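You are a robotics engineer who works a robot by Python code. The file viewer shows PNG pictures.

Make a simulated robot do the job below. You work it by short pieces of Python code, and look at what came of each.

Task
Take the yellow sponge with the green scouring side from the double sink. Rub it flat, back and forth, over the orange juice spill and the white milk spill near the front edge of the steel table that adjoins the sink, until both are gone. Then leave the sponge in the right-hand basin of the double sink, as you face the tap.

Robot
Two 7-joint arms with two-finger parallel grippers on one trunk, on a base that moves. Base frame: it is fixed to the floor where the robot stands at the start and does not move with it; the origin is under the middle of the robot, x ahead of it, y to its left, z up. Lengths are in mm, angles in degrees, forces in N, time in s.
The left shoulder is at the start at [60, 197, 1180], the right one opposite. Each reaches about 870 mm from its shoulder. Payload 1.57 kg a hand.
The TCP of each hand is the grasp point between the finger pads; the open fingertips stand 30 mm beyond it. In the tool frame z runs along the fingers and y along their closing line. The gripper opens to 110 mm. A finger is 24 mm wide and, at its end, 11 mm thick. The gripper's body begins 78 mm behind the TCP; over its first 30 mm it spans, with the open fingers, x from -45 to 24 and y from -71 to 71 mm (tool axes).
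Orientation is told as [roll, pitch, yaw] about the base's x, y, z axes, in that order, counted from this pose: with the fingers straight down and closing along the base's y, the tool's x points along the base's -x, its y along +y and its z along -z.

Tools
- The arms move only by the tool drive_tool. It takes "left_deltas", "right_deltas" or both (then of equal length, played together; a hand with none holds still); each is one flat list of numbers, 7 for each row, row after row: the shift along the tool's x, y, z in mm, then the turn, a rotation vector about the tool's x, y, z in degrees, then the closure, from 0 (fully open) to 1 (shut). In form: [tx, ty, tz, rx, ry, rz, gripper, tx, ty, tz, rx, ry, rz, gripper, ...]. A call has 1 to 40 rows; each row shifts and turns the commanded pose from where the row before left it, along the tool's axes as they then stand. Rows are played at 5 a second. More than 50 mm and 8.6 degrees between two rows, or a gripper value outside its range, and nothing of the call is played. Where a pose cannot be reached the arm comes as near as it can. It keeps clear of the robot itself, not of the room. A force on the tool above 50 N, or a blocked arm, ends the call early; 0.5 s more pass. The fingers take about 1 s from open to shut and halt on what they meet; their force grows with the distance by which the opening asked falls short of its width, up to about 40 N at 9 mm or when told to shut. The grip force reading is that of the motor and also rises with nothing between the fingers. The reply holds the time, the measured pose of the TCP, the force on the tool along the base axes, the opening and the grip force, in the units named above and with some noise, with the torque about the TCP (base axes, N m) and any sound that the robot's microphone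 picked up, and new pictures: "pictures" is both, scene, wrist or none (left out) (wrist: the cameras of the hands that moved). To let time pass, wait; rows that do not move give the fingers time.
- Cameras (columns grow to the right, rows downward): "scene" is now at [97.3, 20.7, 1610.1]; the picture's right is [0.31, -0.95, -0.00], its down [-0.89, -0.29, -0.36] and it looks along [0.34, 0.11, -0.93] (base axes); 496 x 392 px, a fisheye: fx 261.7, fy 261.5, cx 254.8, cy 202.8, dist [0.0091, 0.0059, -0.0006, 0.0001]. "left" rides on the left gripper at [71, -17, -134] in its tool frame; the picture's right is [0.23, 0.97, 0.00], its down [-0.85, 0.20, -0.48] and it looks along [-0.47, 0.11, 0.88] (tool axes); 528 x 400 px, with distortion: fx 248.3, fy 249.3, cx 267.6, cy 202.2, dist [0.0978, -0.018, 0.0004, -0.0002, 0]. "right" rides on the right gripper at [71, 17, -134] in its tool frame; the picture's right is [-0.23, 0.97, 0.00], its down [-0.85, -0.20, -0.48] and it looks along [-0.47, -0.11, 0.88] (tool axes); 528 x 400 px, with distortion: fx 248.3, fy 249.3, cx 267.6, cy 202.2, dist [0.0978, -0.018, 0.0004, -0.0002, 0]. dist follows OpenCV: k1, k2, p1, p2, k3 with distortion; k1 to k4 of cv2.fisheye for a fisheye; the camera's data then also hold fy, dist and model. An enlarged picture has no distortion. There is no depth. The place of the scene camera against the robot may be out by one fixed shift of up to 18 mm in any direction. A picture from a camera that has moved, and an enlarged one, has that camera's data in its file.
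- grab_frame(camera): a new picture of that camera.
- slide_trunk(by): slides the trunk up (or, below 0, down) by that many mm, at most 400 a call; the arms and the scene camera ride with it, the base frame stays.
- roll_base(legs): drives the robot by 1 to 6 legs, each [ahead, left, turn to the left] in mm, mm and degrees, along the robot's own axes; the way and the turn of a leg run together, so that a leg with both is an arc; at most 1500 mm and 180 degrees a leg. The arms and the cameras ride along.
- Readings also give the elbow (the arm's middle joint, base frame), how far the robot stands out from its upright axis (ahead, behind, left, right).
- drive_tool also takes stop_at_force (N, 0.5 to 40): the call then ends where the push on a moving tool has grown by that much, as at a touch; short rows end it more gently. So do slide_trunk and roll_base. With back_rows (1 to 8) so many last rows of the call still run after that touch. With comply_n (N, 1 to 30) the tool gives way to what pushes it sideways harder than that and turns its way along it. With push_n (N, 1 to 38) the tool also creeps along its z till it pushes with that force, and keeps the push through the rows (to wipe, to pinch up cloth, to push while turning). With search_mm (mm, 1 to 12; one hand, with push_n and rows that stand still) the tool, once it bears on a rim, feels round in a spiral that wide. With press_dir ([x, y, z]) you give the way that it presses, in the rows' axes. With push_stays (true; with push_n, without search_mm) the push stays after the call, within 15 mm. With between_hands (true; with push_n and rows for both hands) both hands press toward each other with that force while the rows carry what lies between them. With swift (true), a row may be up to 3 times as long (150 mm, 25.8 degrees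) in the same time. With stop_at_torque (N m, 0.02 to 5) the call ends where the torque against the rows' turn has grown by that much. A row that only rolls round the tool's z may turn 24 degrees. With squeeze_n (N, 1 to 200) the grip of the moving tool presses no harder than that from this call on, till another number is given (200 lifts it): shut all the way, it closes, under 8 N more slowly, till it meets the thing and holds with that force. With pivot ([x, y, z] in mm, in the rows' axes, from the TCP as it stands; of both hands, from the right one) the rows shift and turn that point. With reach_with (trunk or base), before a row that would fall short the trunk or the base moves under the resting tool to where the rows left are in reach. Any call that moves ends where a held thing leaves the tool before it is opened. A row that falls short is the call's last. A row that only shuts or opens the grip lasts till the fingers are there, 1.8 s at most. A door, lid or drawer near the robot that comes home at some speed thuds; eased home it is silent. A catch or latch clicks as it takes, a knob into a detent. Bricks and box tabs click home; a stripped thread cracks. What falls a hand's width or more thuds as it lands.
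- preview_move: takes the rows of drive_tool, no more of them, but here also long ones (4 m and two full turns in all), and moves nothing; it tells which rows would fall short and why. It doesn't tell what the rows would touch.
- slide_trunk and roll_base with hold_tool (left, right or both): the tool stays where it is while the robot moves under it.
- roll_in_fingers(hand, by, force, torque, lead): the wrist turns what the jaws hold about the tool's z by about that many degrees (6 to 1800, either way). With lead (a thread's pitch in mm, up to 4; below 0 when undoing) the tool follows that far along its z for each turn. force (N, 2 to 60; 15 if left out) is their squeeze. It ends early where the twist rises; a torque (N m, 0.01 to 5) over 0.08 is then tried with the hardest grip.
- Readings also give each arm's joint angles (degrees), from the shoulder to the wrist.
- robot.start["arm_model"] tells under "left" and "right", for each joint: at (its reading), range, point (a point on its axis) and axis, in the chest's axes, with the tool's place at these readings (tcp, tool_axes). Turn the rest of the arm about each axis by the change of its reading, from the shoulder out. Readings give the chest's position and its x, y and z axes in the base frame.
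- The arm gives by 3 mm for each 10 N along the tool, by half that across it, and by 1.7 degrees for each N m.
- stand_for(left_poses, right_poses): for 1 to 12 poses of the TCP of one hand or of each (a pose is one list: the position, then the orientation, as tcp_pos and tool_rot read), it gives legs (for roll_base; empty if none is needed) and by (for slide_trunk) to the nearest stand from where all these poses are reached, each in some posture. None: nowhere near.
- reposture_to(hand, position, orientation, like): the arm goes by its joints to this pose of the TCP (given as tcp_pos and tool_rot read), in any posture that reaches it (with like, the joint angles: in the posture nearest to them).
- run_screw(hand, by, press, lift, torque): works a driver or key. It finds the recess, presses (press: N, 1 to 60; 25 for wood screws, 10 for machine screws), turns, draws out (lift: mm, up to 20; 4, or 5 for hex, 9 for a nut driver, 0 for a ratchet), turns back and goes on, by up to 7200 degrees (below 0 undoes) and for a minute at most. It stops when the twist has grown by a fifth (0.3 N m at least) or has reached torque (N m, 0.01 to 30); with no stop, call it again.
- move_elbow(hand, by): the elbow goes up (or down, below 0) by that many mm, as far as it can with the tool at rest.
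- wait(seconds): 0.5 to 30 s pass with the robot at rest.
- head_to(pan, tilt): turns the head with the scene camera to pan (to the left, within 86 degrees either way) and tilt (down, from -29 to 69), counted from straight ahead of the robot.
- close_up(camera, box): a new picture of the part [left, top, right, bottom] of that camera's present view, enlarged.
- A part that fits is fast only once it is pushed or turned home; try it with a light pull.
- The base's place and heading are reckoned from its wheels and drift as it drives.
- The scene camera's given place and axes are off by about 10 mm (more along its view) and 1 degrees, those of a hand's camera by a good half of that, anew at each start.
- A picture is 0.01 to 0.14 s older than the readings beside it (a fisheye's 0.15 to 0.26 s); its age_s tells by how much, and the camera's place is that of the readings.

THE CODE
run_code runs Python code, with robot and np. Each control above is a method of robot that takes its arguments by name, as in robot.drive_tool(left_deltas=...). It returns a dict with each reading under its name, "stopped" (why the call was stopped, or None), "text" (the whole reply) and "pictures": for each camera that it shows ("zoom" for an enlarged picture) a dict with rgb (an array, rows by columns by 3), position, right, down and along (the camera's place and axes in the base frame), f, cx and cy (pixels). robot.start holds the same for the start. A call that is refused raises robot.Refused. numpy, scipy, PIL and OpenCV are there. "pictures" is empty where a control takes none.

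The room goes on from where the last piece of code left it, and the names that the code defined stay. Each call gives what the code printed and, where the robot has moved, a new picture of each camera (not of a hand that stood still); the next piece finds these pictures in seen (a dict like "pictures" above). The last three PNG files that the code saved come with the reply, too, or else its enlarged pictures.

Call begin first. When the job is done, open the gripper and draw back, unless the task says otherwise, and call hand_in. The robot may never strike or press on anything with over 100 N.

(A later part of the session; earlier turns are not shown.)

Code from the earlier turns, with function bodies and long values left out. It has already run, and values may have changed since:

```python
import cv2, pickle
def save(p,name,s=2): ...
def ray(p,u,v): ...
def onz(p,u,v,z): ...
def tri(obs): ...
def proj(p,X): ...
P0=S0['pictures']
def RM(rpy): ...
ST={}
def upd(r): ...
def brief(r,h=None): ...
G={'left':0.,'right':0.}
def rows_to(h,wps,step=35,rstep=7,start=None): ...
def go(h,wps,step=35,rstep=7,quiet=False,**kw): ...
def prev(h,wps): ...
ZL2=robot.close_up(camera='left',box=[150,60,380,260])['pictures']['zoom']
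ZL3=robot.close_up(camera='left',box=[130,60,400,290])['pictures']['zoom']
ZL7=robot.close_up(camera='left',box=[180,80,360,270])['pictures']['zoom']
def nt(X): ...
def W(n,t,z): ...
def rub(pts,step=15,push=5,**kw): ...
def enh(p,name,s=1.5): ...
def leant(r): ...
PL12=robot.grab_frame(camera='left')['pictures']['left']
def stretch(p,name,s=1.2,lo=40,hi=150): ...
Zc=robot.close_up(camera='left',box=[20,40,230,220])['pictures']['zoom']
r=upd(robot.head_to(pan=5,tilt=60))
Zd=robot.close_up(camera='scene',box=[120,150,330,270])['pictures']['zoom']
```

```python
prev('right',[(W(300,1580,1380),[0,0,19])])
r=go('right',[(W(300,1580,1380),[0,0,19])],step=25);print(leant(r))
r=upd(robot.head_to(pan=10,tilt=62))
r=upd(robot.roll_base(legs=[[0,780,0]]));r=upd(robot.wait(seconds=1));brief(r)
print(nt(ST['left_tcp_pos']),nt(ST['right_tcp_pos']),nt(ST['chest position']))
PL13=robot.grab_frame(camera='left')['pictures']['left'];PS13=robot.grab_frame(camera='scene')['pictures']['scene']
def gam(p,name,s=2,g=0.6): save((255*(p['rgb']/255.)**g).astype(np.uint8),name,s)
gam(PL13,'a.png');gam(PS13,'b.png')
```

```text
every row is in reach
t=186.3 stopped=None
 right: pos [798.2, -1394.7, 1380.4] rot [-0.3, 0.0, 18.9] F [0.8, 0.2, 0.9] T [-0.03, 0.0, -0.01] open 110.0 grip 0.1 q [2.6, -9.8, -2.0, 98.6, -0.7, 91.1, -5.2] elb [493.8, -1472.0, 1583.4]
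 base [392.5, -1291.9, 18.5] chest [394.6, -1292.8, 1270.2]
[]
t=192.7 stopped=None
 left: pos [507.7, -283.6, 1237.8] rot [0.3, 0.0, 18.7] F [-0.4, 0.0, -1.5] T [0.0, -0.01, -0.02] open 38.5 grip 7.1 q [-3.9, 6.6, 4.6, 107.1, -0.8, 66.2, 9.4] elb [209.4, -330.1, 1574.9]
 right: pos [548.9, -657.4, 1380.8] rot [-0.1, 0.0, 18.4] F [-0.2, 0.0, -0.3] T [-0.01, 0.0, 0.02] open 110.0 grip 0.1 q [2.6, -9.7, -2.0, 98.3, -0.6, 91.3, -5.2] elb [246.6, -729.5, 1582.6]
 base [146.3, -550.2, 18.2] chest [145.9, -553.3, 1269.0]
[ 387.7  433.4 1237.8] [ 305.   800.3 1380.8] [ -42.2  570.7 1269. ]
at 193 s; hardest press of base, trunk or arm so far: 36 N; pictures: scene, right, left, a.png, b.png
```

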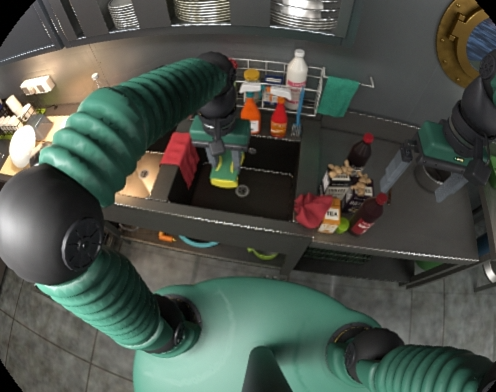

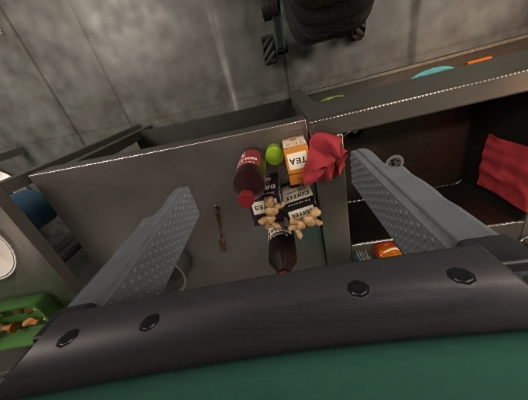

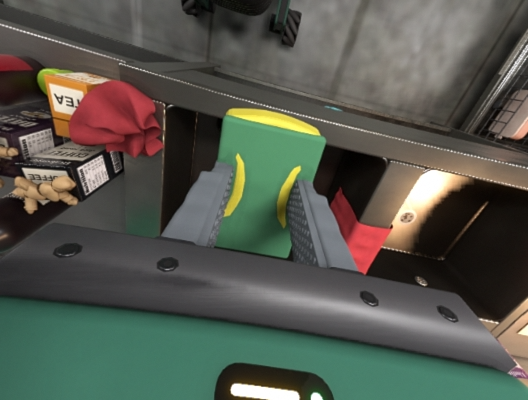

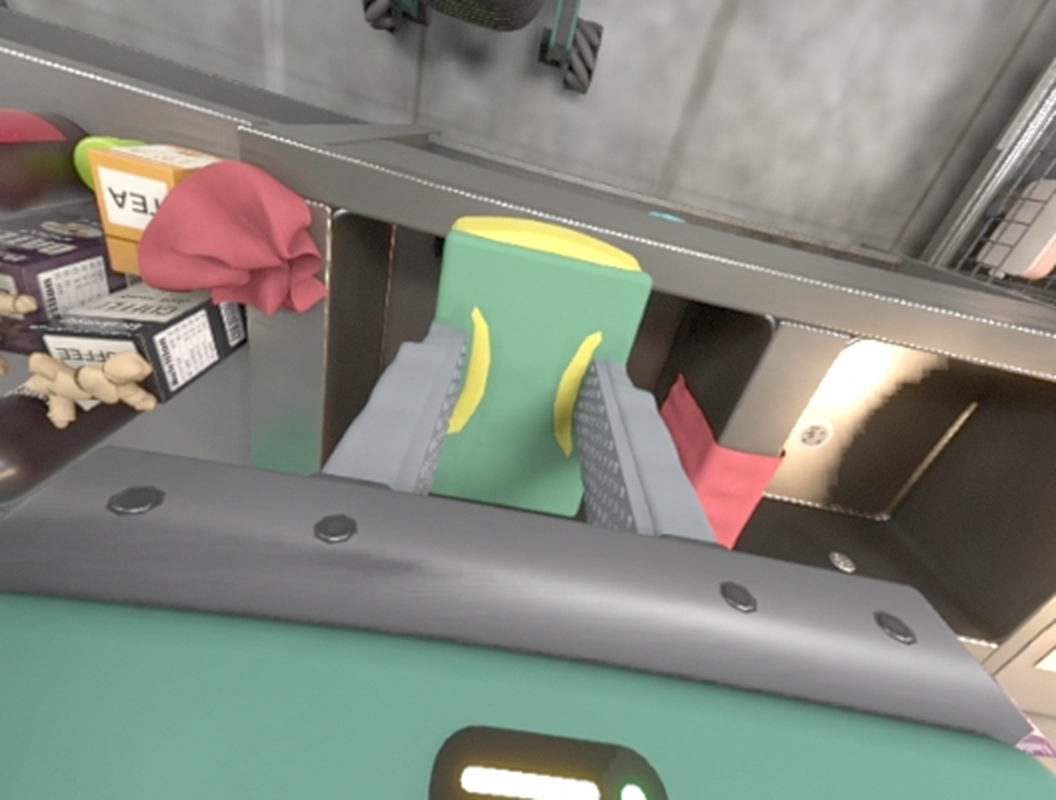

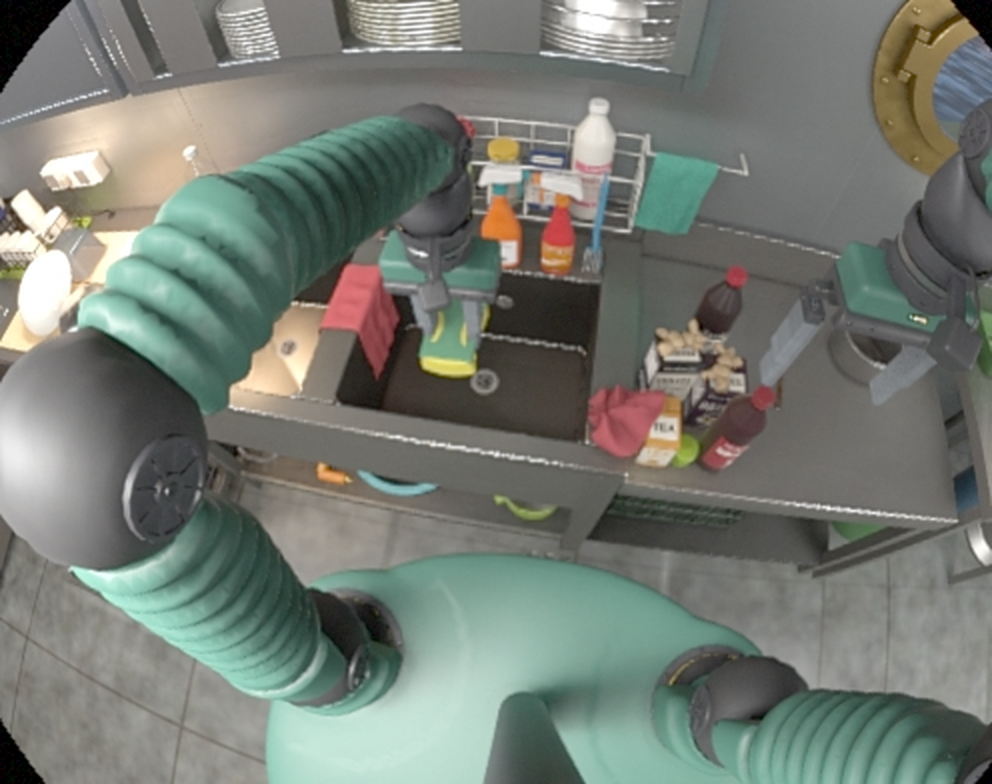

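```python
PR13=seen['right']
x,e=tri([(P0['left'],347,173),(ZL2,473,247),(ZL3,476,226),(ZL7,441,184)]);print('left drain',nt(x),e)
x,e=tri([(ZL3,27,187),(ZL7,47,214)]);print('right drain',nt(x),e)
x,e=tri([(ZL3,27,187),(ZL7,47,214),(P0['right'],318,203)]);print('right drain',nt(x),e)
zd=x[2]
print('drain now',nt(onz(PR13,394,162,zd)),nt(onz(PS13,484/2,381/2,zd)),'left drain',nt(onz(PL13,815/2,434/2,zd)))
for n,(p,u,v) in dict(fr=(PL13,332,207),fl=(PL13,778,320),fl2=(PL13,722,445),s_br=(PS13,600,282),s_fr=(PS13,585,440),s_fl=(PS13,338,403)).items(): print(n,nt(onz(p,u/2,v/2,822)))
```

```text
left drain [ 680.  -226.5  534.2] [2.7, 1.2, 1.9, 0.9]
right drain [624.9 310.7 631.9] [3.2, 3.2]
right drain [658.3 350.7 559.9] [6.1, 5.4, 7.9]
drain now [681.4 384.9 559.9] [731.4 388.1 559.9] left drain [ 695.  -183.   559.9]
fr [432.1 628.2 822. ]
fl [442.2 132.6 822. ]
fl2 [613.8 125.7 822. ]
s_br [879. 639. 822.]
s_fr [483.3 636.  822. ]
s_fl [486.7 146.1 822. ]
at 193 s; hardest press of base, trunk or arm so far: 36 N; pictures: none, as the robot has not moved
```

```python
prev('right',[(W(170,1050,1330),[0,0,-25])])
r=go('right',[(W(170,1050,1330),[0,0,-25])],step=25);print(leant(r))
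r=upd(robot.roll_base(legs=[[45,0,0]]));brief(r)
r=upd(robot.slide_trunk(by=-200))
r=go('left',[(W(520,315,1020),[0,0,19]),(W(585,310,1000),[0,0,19])],step=25);print(leant(r),nt(ST['chest position']),nt(ST['right_tcp_pos']))
PL14=robot.grab_frame(camera='left')['pictures']['left'];gam(PL14,'a.png')
```

```text
every row is in reach
t=195.7 stopped=None
 right: pos [502.4, -938.4, 1332.1] rot [0.1, -0.1, -24.8] F [0.6, 0.2, 0.0] T [0.0, 0.01, -0.03] open 110.0 grip 0.1 q [25.2, -5.7, -32.3, 102.6, -3.0, 82.0, -14.2] elb [258.6, -740.4, 1582.1]
 base [146.2, -550.0, 18.2] chest [145.8, -553.8, 1269.0]
[]
t=197.3 stopped=None
 left: pos [552.6, -267.2, 1238.0] rot [0.4, 0.1, 18.7] F [0.2, 0.4, -0.8] T [0.02, 0.03, -0.03] open 38.5 grip 6.9 q [-3.9, 6.6, 4.6, 107.1, -0.8, 66.2, 9.4] elb [252.5, -318.9, 1573.5]
 right: pos [549.9, -922.3, 1330.9] rot [-0.2, 0.0, -24.7] F [-0.1, -0.5, -0.1] T [-0.03, 0.0, 0.02] open 110.0 grip 0.0 q [25.1, -5.9, -32.3, 102.8, -3.1, 82.0, -14.2] elb [299.1, -725.2, 1581.9]
 base [187.4, -540.0, 18.1] chest [194.1, -537.5, 1269.8]
t=202.7 stopped=None
 left: pos [652.5, -102.3, 1001.6] rot [0.1, 0.3, 19.2] F [0.3, -0.2, -0.9] T [-0.01, -0.02, 0.02] open 38.5 grip 7.4 q [7.6, 37.0, -1.0, 69.3, 0.5, 73.9, -7.4] elb [377.2, -237.0, 1301.2]
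 base [187.2, -540.0, 18.1] chest [188.4, -537.6, 1071.4]
[] [   3.1  569.6 1071.4] [ 214.1 1051.  1130.5]
at 203 s; hardest press of base, trunk or arm so far: 36 N; pictures: scene, right, left, a.png
```

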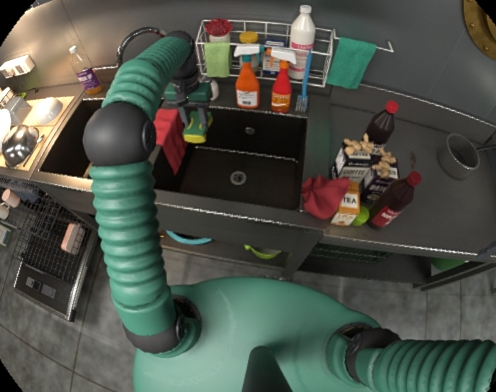

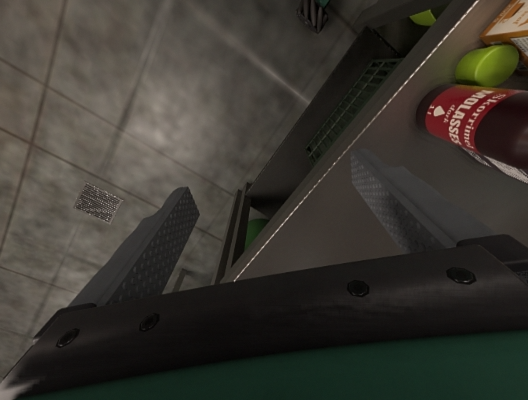

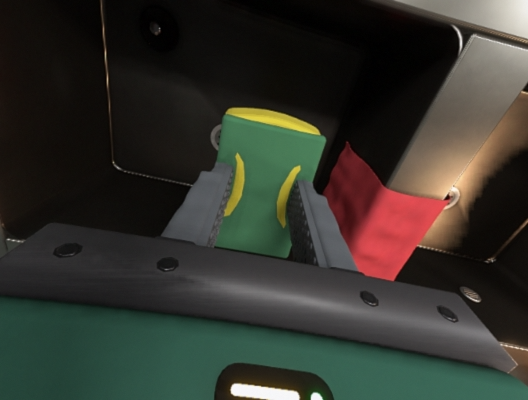

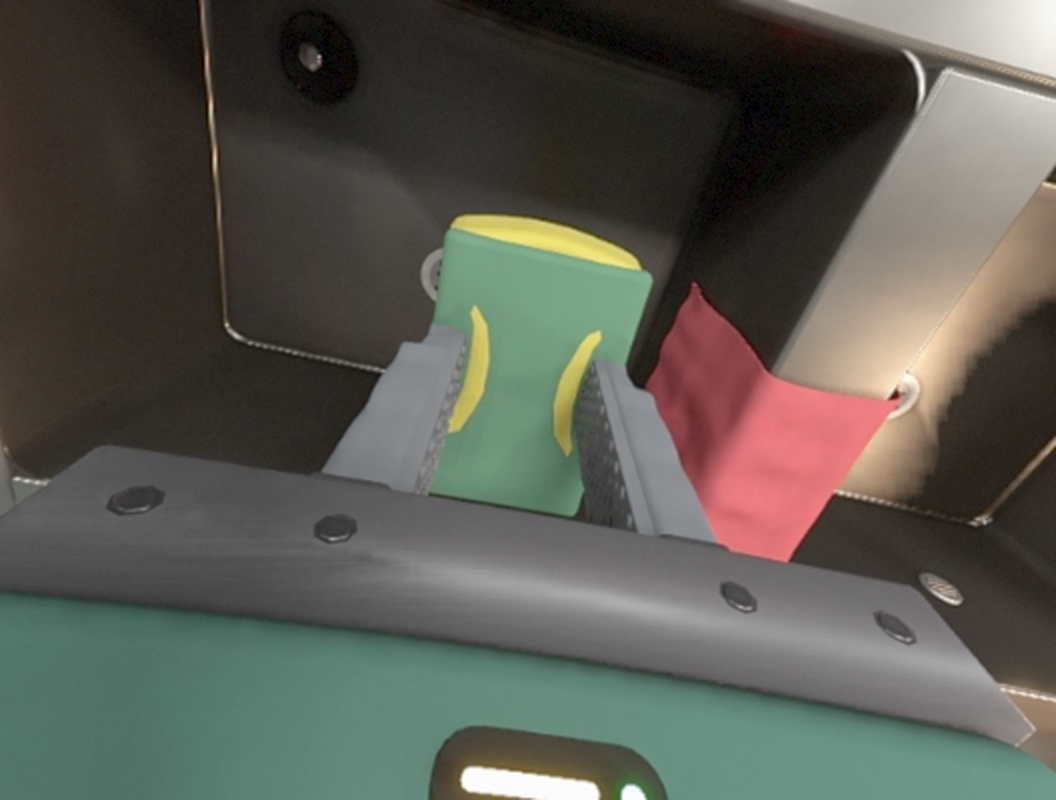

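```python
print('divider near right',nt(onz(PL14,947/2,68/2,822)),'cloth tip',nt(onz(PL14,695/2,285/2,700)),'floor corner',nt(onz(PL14,228/2,332/2,545)),'floor front',nt(onz(PL14,735/2,97/2,545)))
print('chest front',nt(onz(seen['scene'],258,279,ST['chest position'][2]-100)),nt(onz(seen['scene'],258,279,ST['chest position'][2]-200)))
r=go('left',[(W(590,330,1000),[0,0,19])],quiet=True)
r=upd(robot.slide_trunk(by=-240,stop_at_force=6));brief(r);print(leant(r))
PL15=robot.grab_frame(camera='left')['pictures']['left'];gam(PL15,'a.png')
```

```text
divider near right [447.5 128.3 822. ] cloth tip [596.  160.3 700. ] floor corner [811.6 633.6 545. ] floor front [446.6 136.5 545. ]
chest front [220.3 548.4 971.4] [240.2 546.5 871.4]
t=218.8 stopped=None
 left: pos [663.4, -118.3, 761.2] rot [-0.3, -0.4, 18.7] F [0.7, -0.2, -0.6] T [-0.03, 0.03, -0.02] open 38.5 grip 6.8 q [5.5, 37.3, -1.2, 69.0, 1.1, 73.4, -6.1] elb [385.2, -245.8, 1059.4]
 right: pos [543.8, -922.9, 890.7] rot [0.0, -0.1, -24.9] F [0.2, 0.3, -0.2] T [-0.04, -0.01, -0.01] open 110.0 grip 0.1 q [25.3, -5.9, -32.1, 102.9, -3.1, 81.8, -14.1] elb [302.1, -726.2, 1144.8]
 base [187.1, -540.0, 18.1] chest [189.0, -537.4, 830.6]
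[]
at 219 s; hardest press of base, trunk or arm so far: 36 N; pictures: scene, right, left, a.png
```

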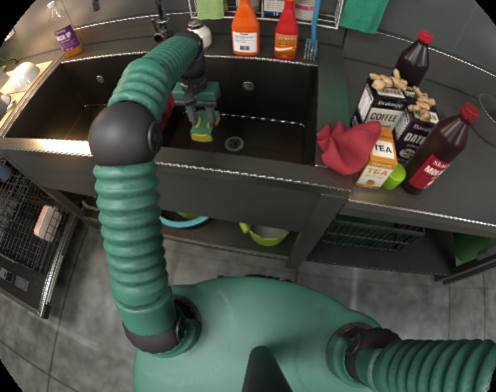

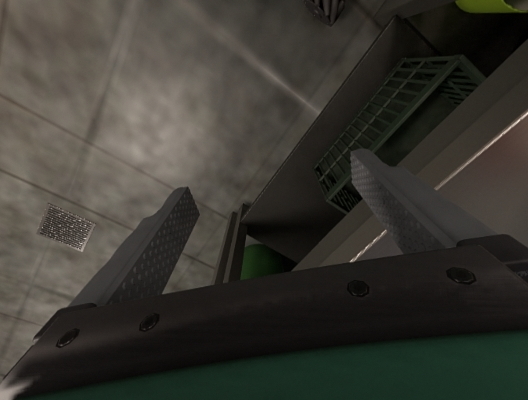

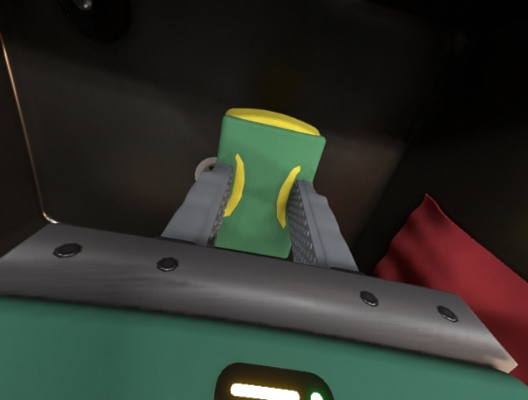

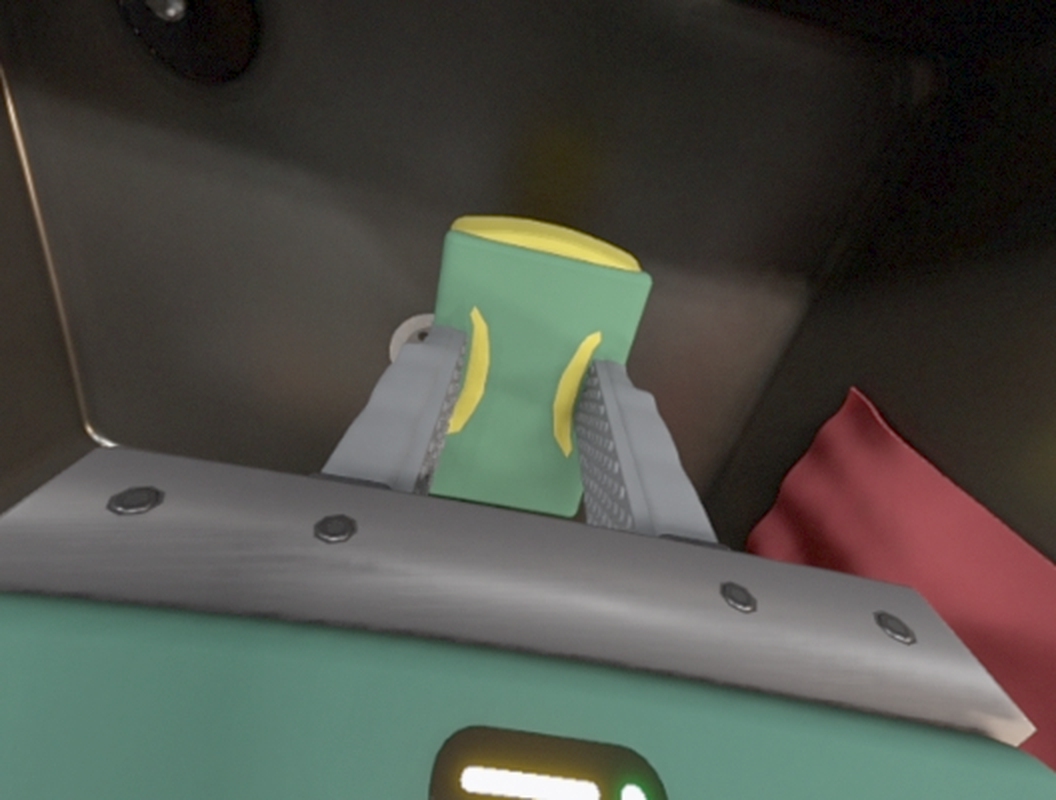

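```python
PS15=seen['scene']
for z in (820,850): print(z,'rim inner',nt(onz(PS15,240,164,z)),'outer',nt(onz(PS15,240,181,z)))
x,e=tri([(PL14,228/2,332/2),(PL15,92/2,434/2)]);print('floor corner',nt(x),e)
x,e=tri([(PL14,310/2,58/2),(PL15,168/2,10/2)]);print('plug top',nt(x),e)
r=go('left',[(W(588,328,650),[0,0,19])],step=12,stop_at_force=4);print(leant(r),nt(ST['left_elbow']))
gam(robot.close_up(camera='scene',box=[90,40,290,200])['pictures']['zoom'],'a.png',1.5)
```

```text
820 rim inner [436.9 476.  820. ] outer [394.3 484.  820. ]
850 rim inner [415.3 481.6 850. ] outer [375.6 489.  850. ]
floor corner [811.6 635.5 543.3] [1.3, 1.3]
plug top [514.6 532.8 566.6] [2.7, 2.7]
t=224.4 stopped=None
 left: pos [664.3, -119.1, 647.5] rot [0.0, 0.0, 18.8] F [0.0, -0.3, -1.0] T [-0.02, -0.01, -0.02] open 38.5 grip 7.2 q [5.2, 44.6, -1.3, 77.6, 1.1, 57.7, -5.7] elb [407.0, -235.3, 1025.9]
 base [187.1, -540.0, 18.1] chest [189.0, -537.4, 830.6]
[] [ 308.2  355.  1025.9]
at 224 s; hardest press of base, trunk or arm so far: 36 N; pictures: scene, left, a.png
```

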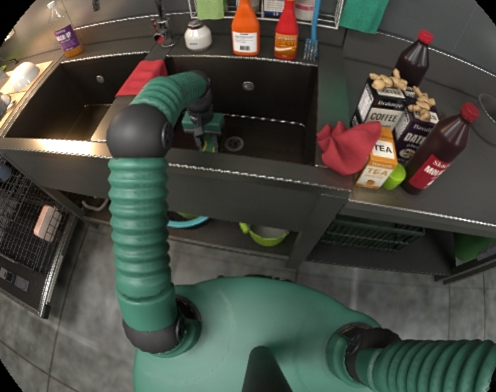

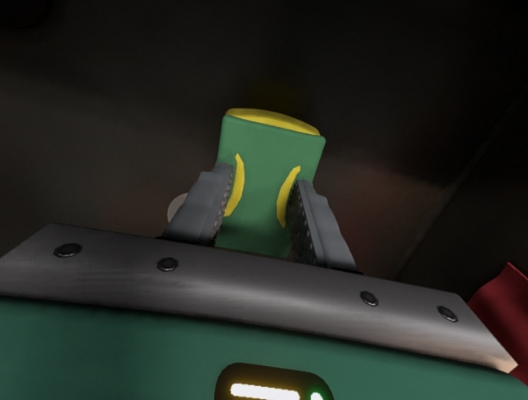

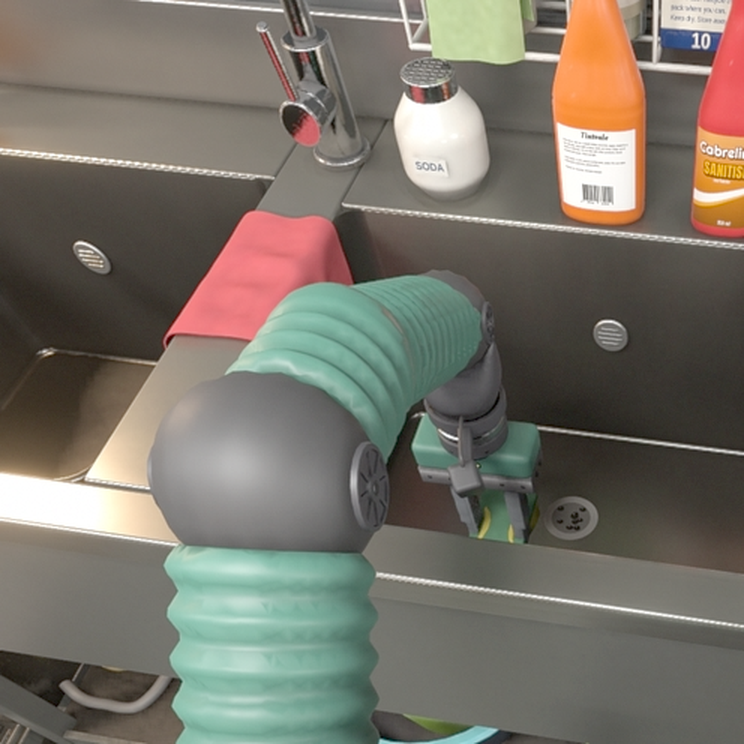

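```python
r=go('left',[(W(588,328,605),[0,0,19])],step=8,stop_at_force=3);print(leant(r))
if not r['stopped'] and not leant(r):
    r=go('left',[(W(588,328,572),[0,0,19])],step=2.5,stop_at_force=2);print(leant(r))
r=upd(robot.wait(seconds=0.7));brief(r,'left')
gam(robot.grab_frame(camera='left')['pictures']['left'],'a.png',1.5)
```

```text
t=226.5 stopped=None
 left: pos [662.3, -118.9, 604.8] rot [0.1, -0.1, 19.5] F [-0.5, 0.2, -0.3] T [-0.04, -0.01, -0.01] open 38.5 grip 6.9 q [5.2, 48.6, -1.3, 79.0, 1.2, 52.3, -5.3] elb [421.6, -229.4, 1008.9]
 base [187.1, -540.0, 18.1] chest [189.0, -537.4, 830.6]
[]
t=229.1 stopped=stopped in row 10 (left hand): the force on the tool changed by as much as was asked; the commanded pose now lies on the row's line, as far along as the tool got
 left: pos [663.5, -119.6, 587.7] rot [0.1, 0.1, 19.0] F [0.7, -0.4, 0.9] T [0.02, 0.03, 0.05] open 38.5 grip 7.5 q [5.4, 50.6, -1.2, 78.8, 1.1, 50.6, -5.8] elb [424.1, -225.3, 998.9]
 base [187.1, -540.0, 18.1] chest [188.9, -537.5, 830.6]
[]
t=229.8 stopped=None
 left: pos [663.5, -119.5, 587.8] rot [0.1, 0.1, 19.0] F [-0.6, 0.1, 0.5] T [-0.04, 0.0, 0.02] open 38.5 grip 7.7 q [5.4, 50.6, -1.2, 78.8, 1.1, 50.6, -5.8] elb [424.1, -225.3, 998.9]
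 base [187.1, -540.0, 18.1] chest [188.9, -537.5, 830.6]
at 230 s; hardest press of base, trunk or arm so far: 36 N; pictures: scene, left, a.png
```

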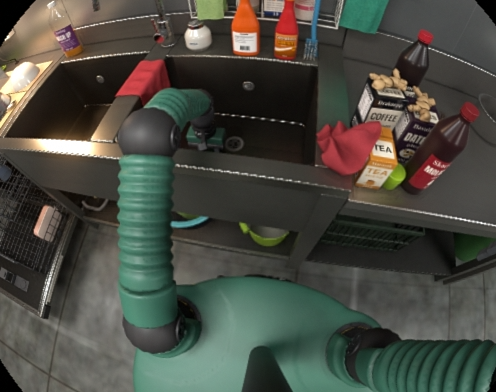

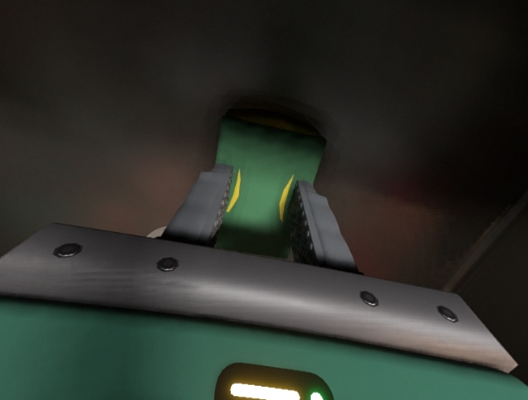

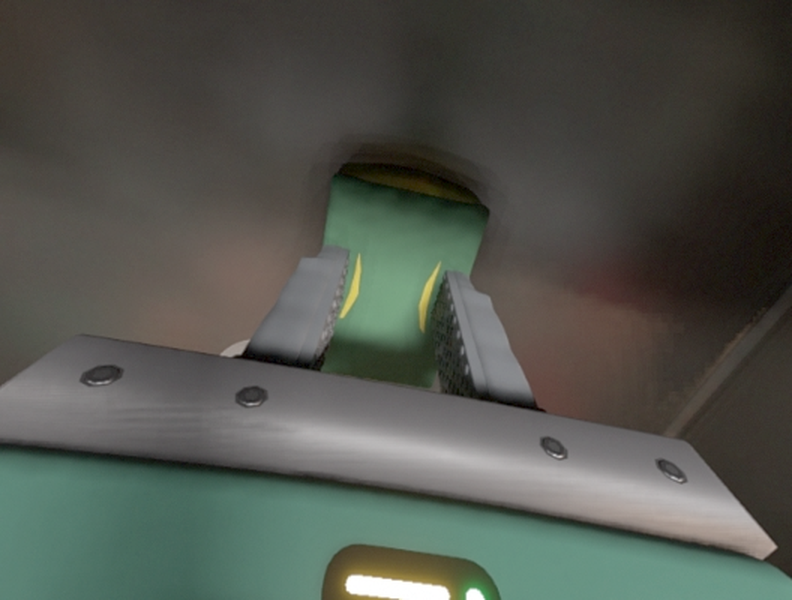

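```python
rows=[]
for g in (0.6,0.52,0.44,0.35,0.2,0.1,0.1): rows+=[0,0,0,0,0,0,g]
r=upd(robot.drive_tool(left_deltas=rows));G['left']=0.1;brief(r,'left')
r=go('left',[(W(588,328,640),[0,0,19])],step=10);print(leant(r))
gam(robot.grab_frame(camera='left')['pictures']['left'],'a.png',1.5)
G['left']=0.0
r=go('left',[(W(585,330,770),[0,0,19])],step=25);print(leant(r))
gam(robot.grab_frame(camera='left')['pictures']['left'],'b.png',1.5)
```

```text
t=232.4 stopped=None
 left: pos [663.4, -118.9, 586.3] rot [0.3, 0.6, 18.9] F [0.5, -0.6, 0.5] T [-0.04, 0.03, -0.02] open 99.5 grip 0.0 q [5.1, 51.0, -1.3, 78.2, 1.0, 51.1, -5.6] elb [426.8, -228.7, 1001.0]
 base [187.1, -540.0, 18.1] chest [189.0, -537.4, 830.6]
t=234.0 stopped=None
 left: pos [661.5, -118.8, 640.0] rot [-0.1, -0.2, 19.0] F [0.0, 0.8, 0.8] T [-0.03, -0.03, 0.01] open 99.5 grip 0.1 q [5.6, 44.8, -1.1, 78.9, 1.2, 56.1, -6.0] elb [409.1, -233.3, 1026.2]
 base [187.1, -540.0, 18.1] chest [188.9, -537.5, 830.6]
[]
t=235.6 stopped=None
 left: pos [657.8, -121.5, 771.9] rot [-0.1, -0.2, 19.0] F [0.6, 0.7, 1.0] T [0.0, 0.0, -0.01] open 110.1 grip 0.1 q [5.3, 35.9, -1.2, 69.2, 0.9, 74.7, -5.5] elb [376.5, -248.8, 1062.2]
 base [187.1, -540.0, 18.1] chest [188.9, -537.6, 830.6]
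[]
at 236 s; hardest press of base, trunk or arm so far: 36 N; pictures: scene, left, a.png, b.png
```

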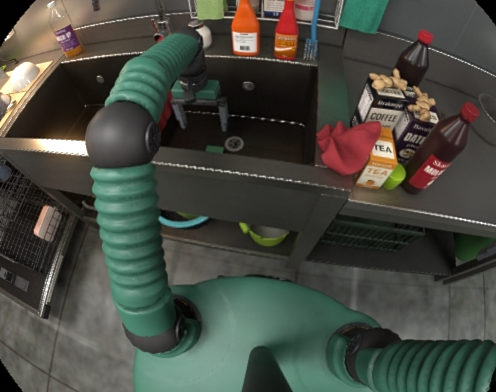

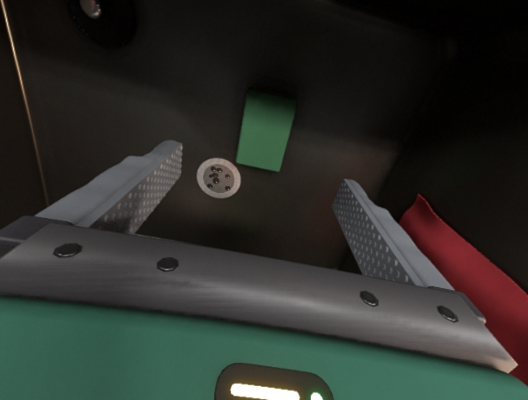

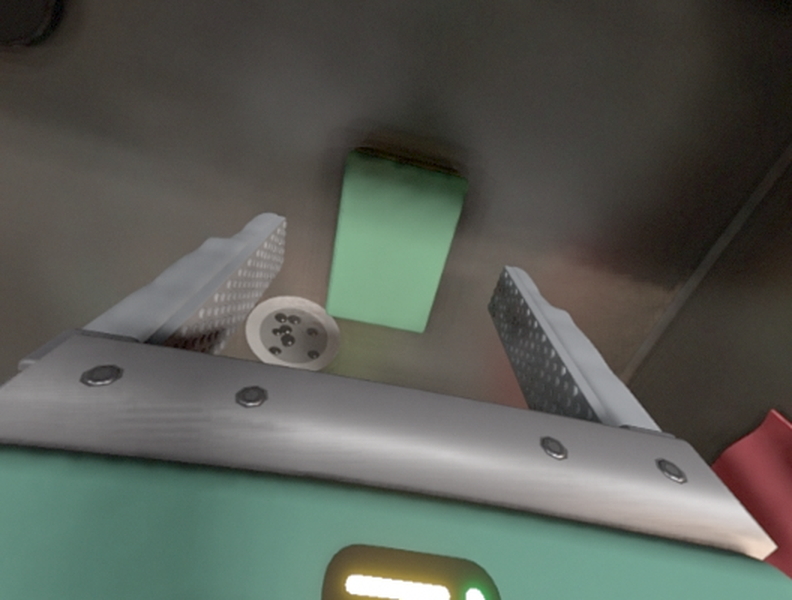

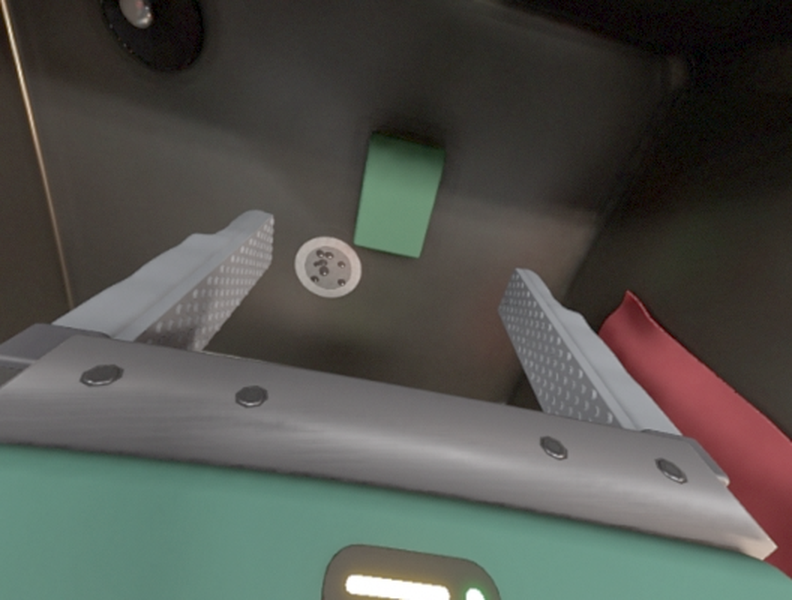

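```python
r=upd(robot.slide_trunk(by=250));print(leant(r))
r=go('left',[(W(430,350,1060),[0,0,19])],step=25);print(leant(r))
r=upd(robot.slide_trunk(by=120))
r=upd(robot.roll_base(legs=[[-80,0,0]]));brief(r)
r=upd(robot.head_to(pan=-12,tilt=55));gam(r['pictures']['scene'],'a.png',2.2,0.75)
Zf=robot.close_up(camera='scene',box=[290,130,470,280])['pictures']['zoom'];gam(Zf,'b.png',1.6,0.8)
gam(robot.grab_frame(camera='right')['pictures']['right'],'c.png',1.5,0.8)
```

```text
[]
t=241.1 stopped=None
 left: pos [517.9, -189.8, 1060.2] rot [0.0, -0.3, 18.9] F [-0.1, -0.5, -0.2] T [0.0, 0.01, 0.02] open 110.1 grip 0.1 q [4.3, 4.9, -0.9, 107.4, 0.2, 67.3, -4.3] elb [236.4, -307.8, 1389.5]
 base [187.1, -540.0, 18.1] chest [186.9, -538.2, 1082.2]
[]
t=244.8 stopped=None
 left: pos [441.2, -216.4, 1179.1] rot [-0.1, -0.1, 19.0] F [-0.3, -0.5, 0.2] T [-0.04, 0.03, 0.03] open 110.1 grip 0.1 q [4.8, 5.3, -0.4, 107.0, 0.2, 67.6, -4.3] elb [165.7, -336.6, 1507.3]
 right: pos [467.5, -947.9, 1261.9] rot [0.0, -0.1, -24.9] F [0.2, 0.5, 0.7] T [-0.03, 0.07, 0.03] open 110.0 grip 0.2 q [25.1, -5.8, -32.2, 102.9, -3.0, 81.8, -14.0] elb [224.7, -750.9, 1513.8]
 base [107.0, -565.7, 18.1] chest [112.1, -564.5, 1200.2]
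at 246 s; hardest press of base, trunk or arm so far: 36 N; pictures: scene, right, left, a.png, b.png, c.png
```

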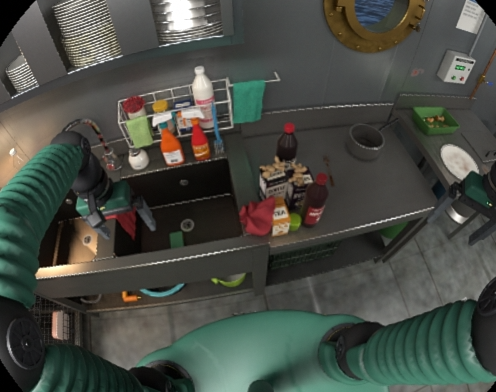

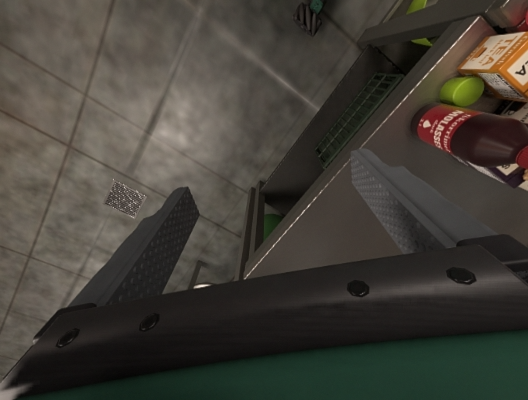

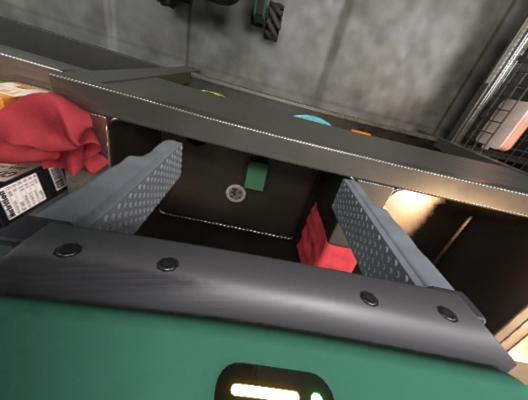

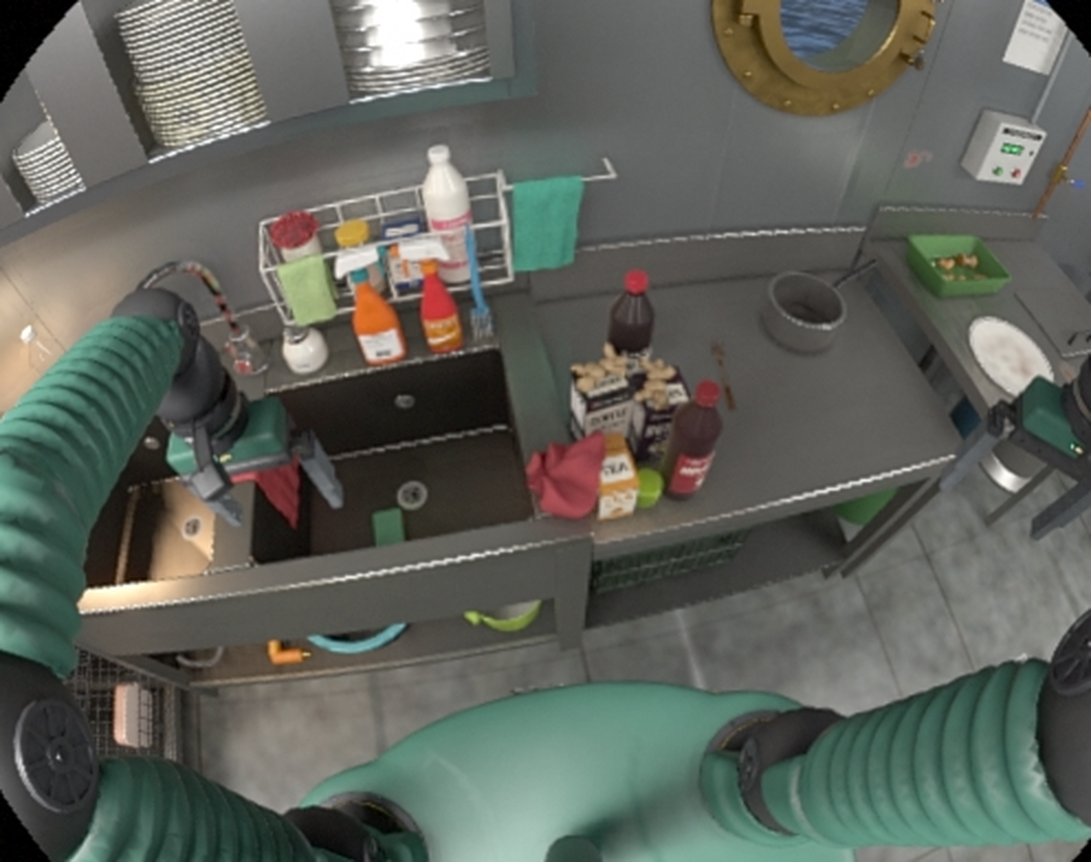

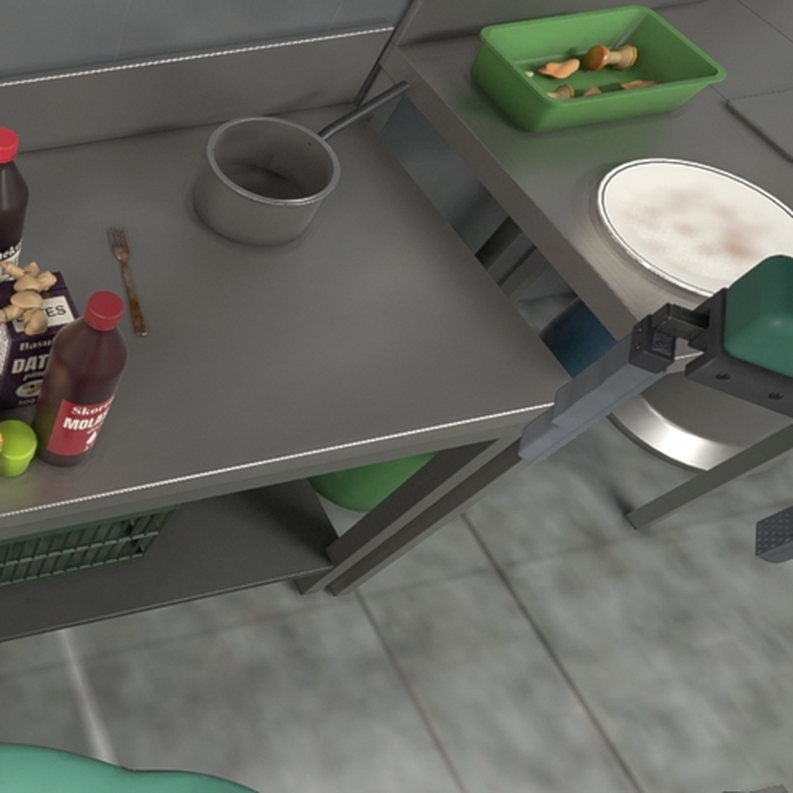

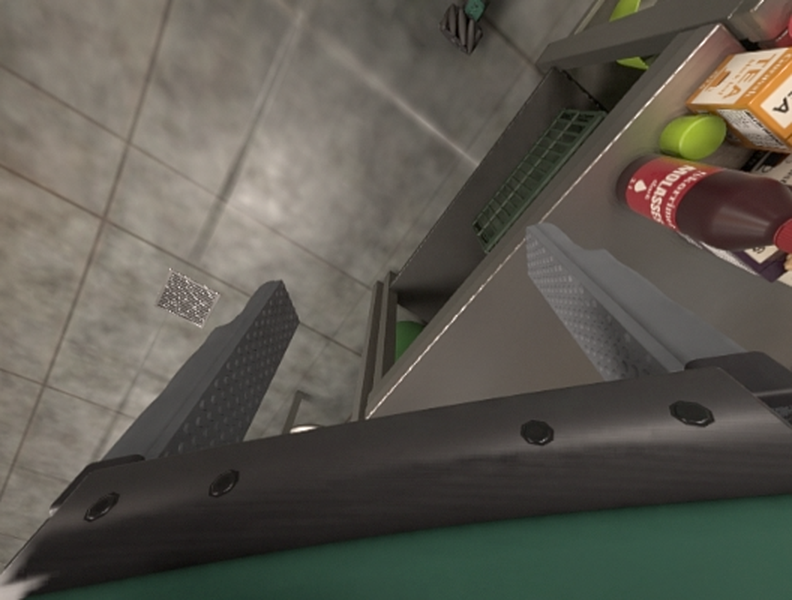

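Request:
hand_in()

```text
Handed in.
```

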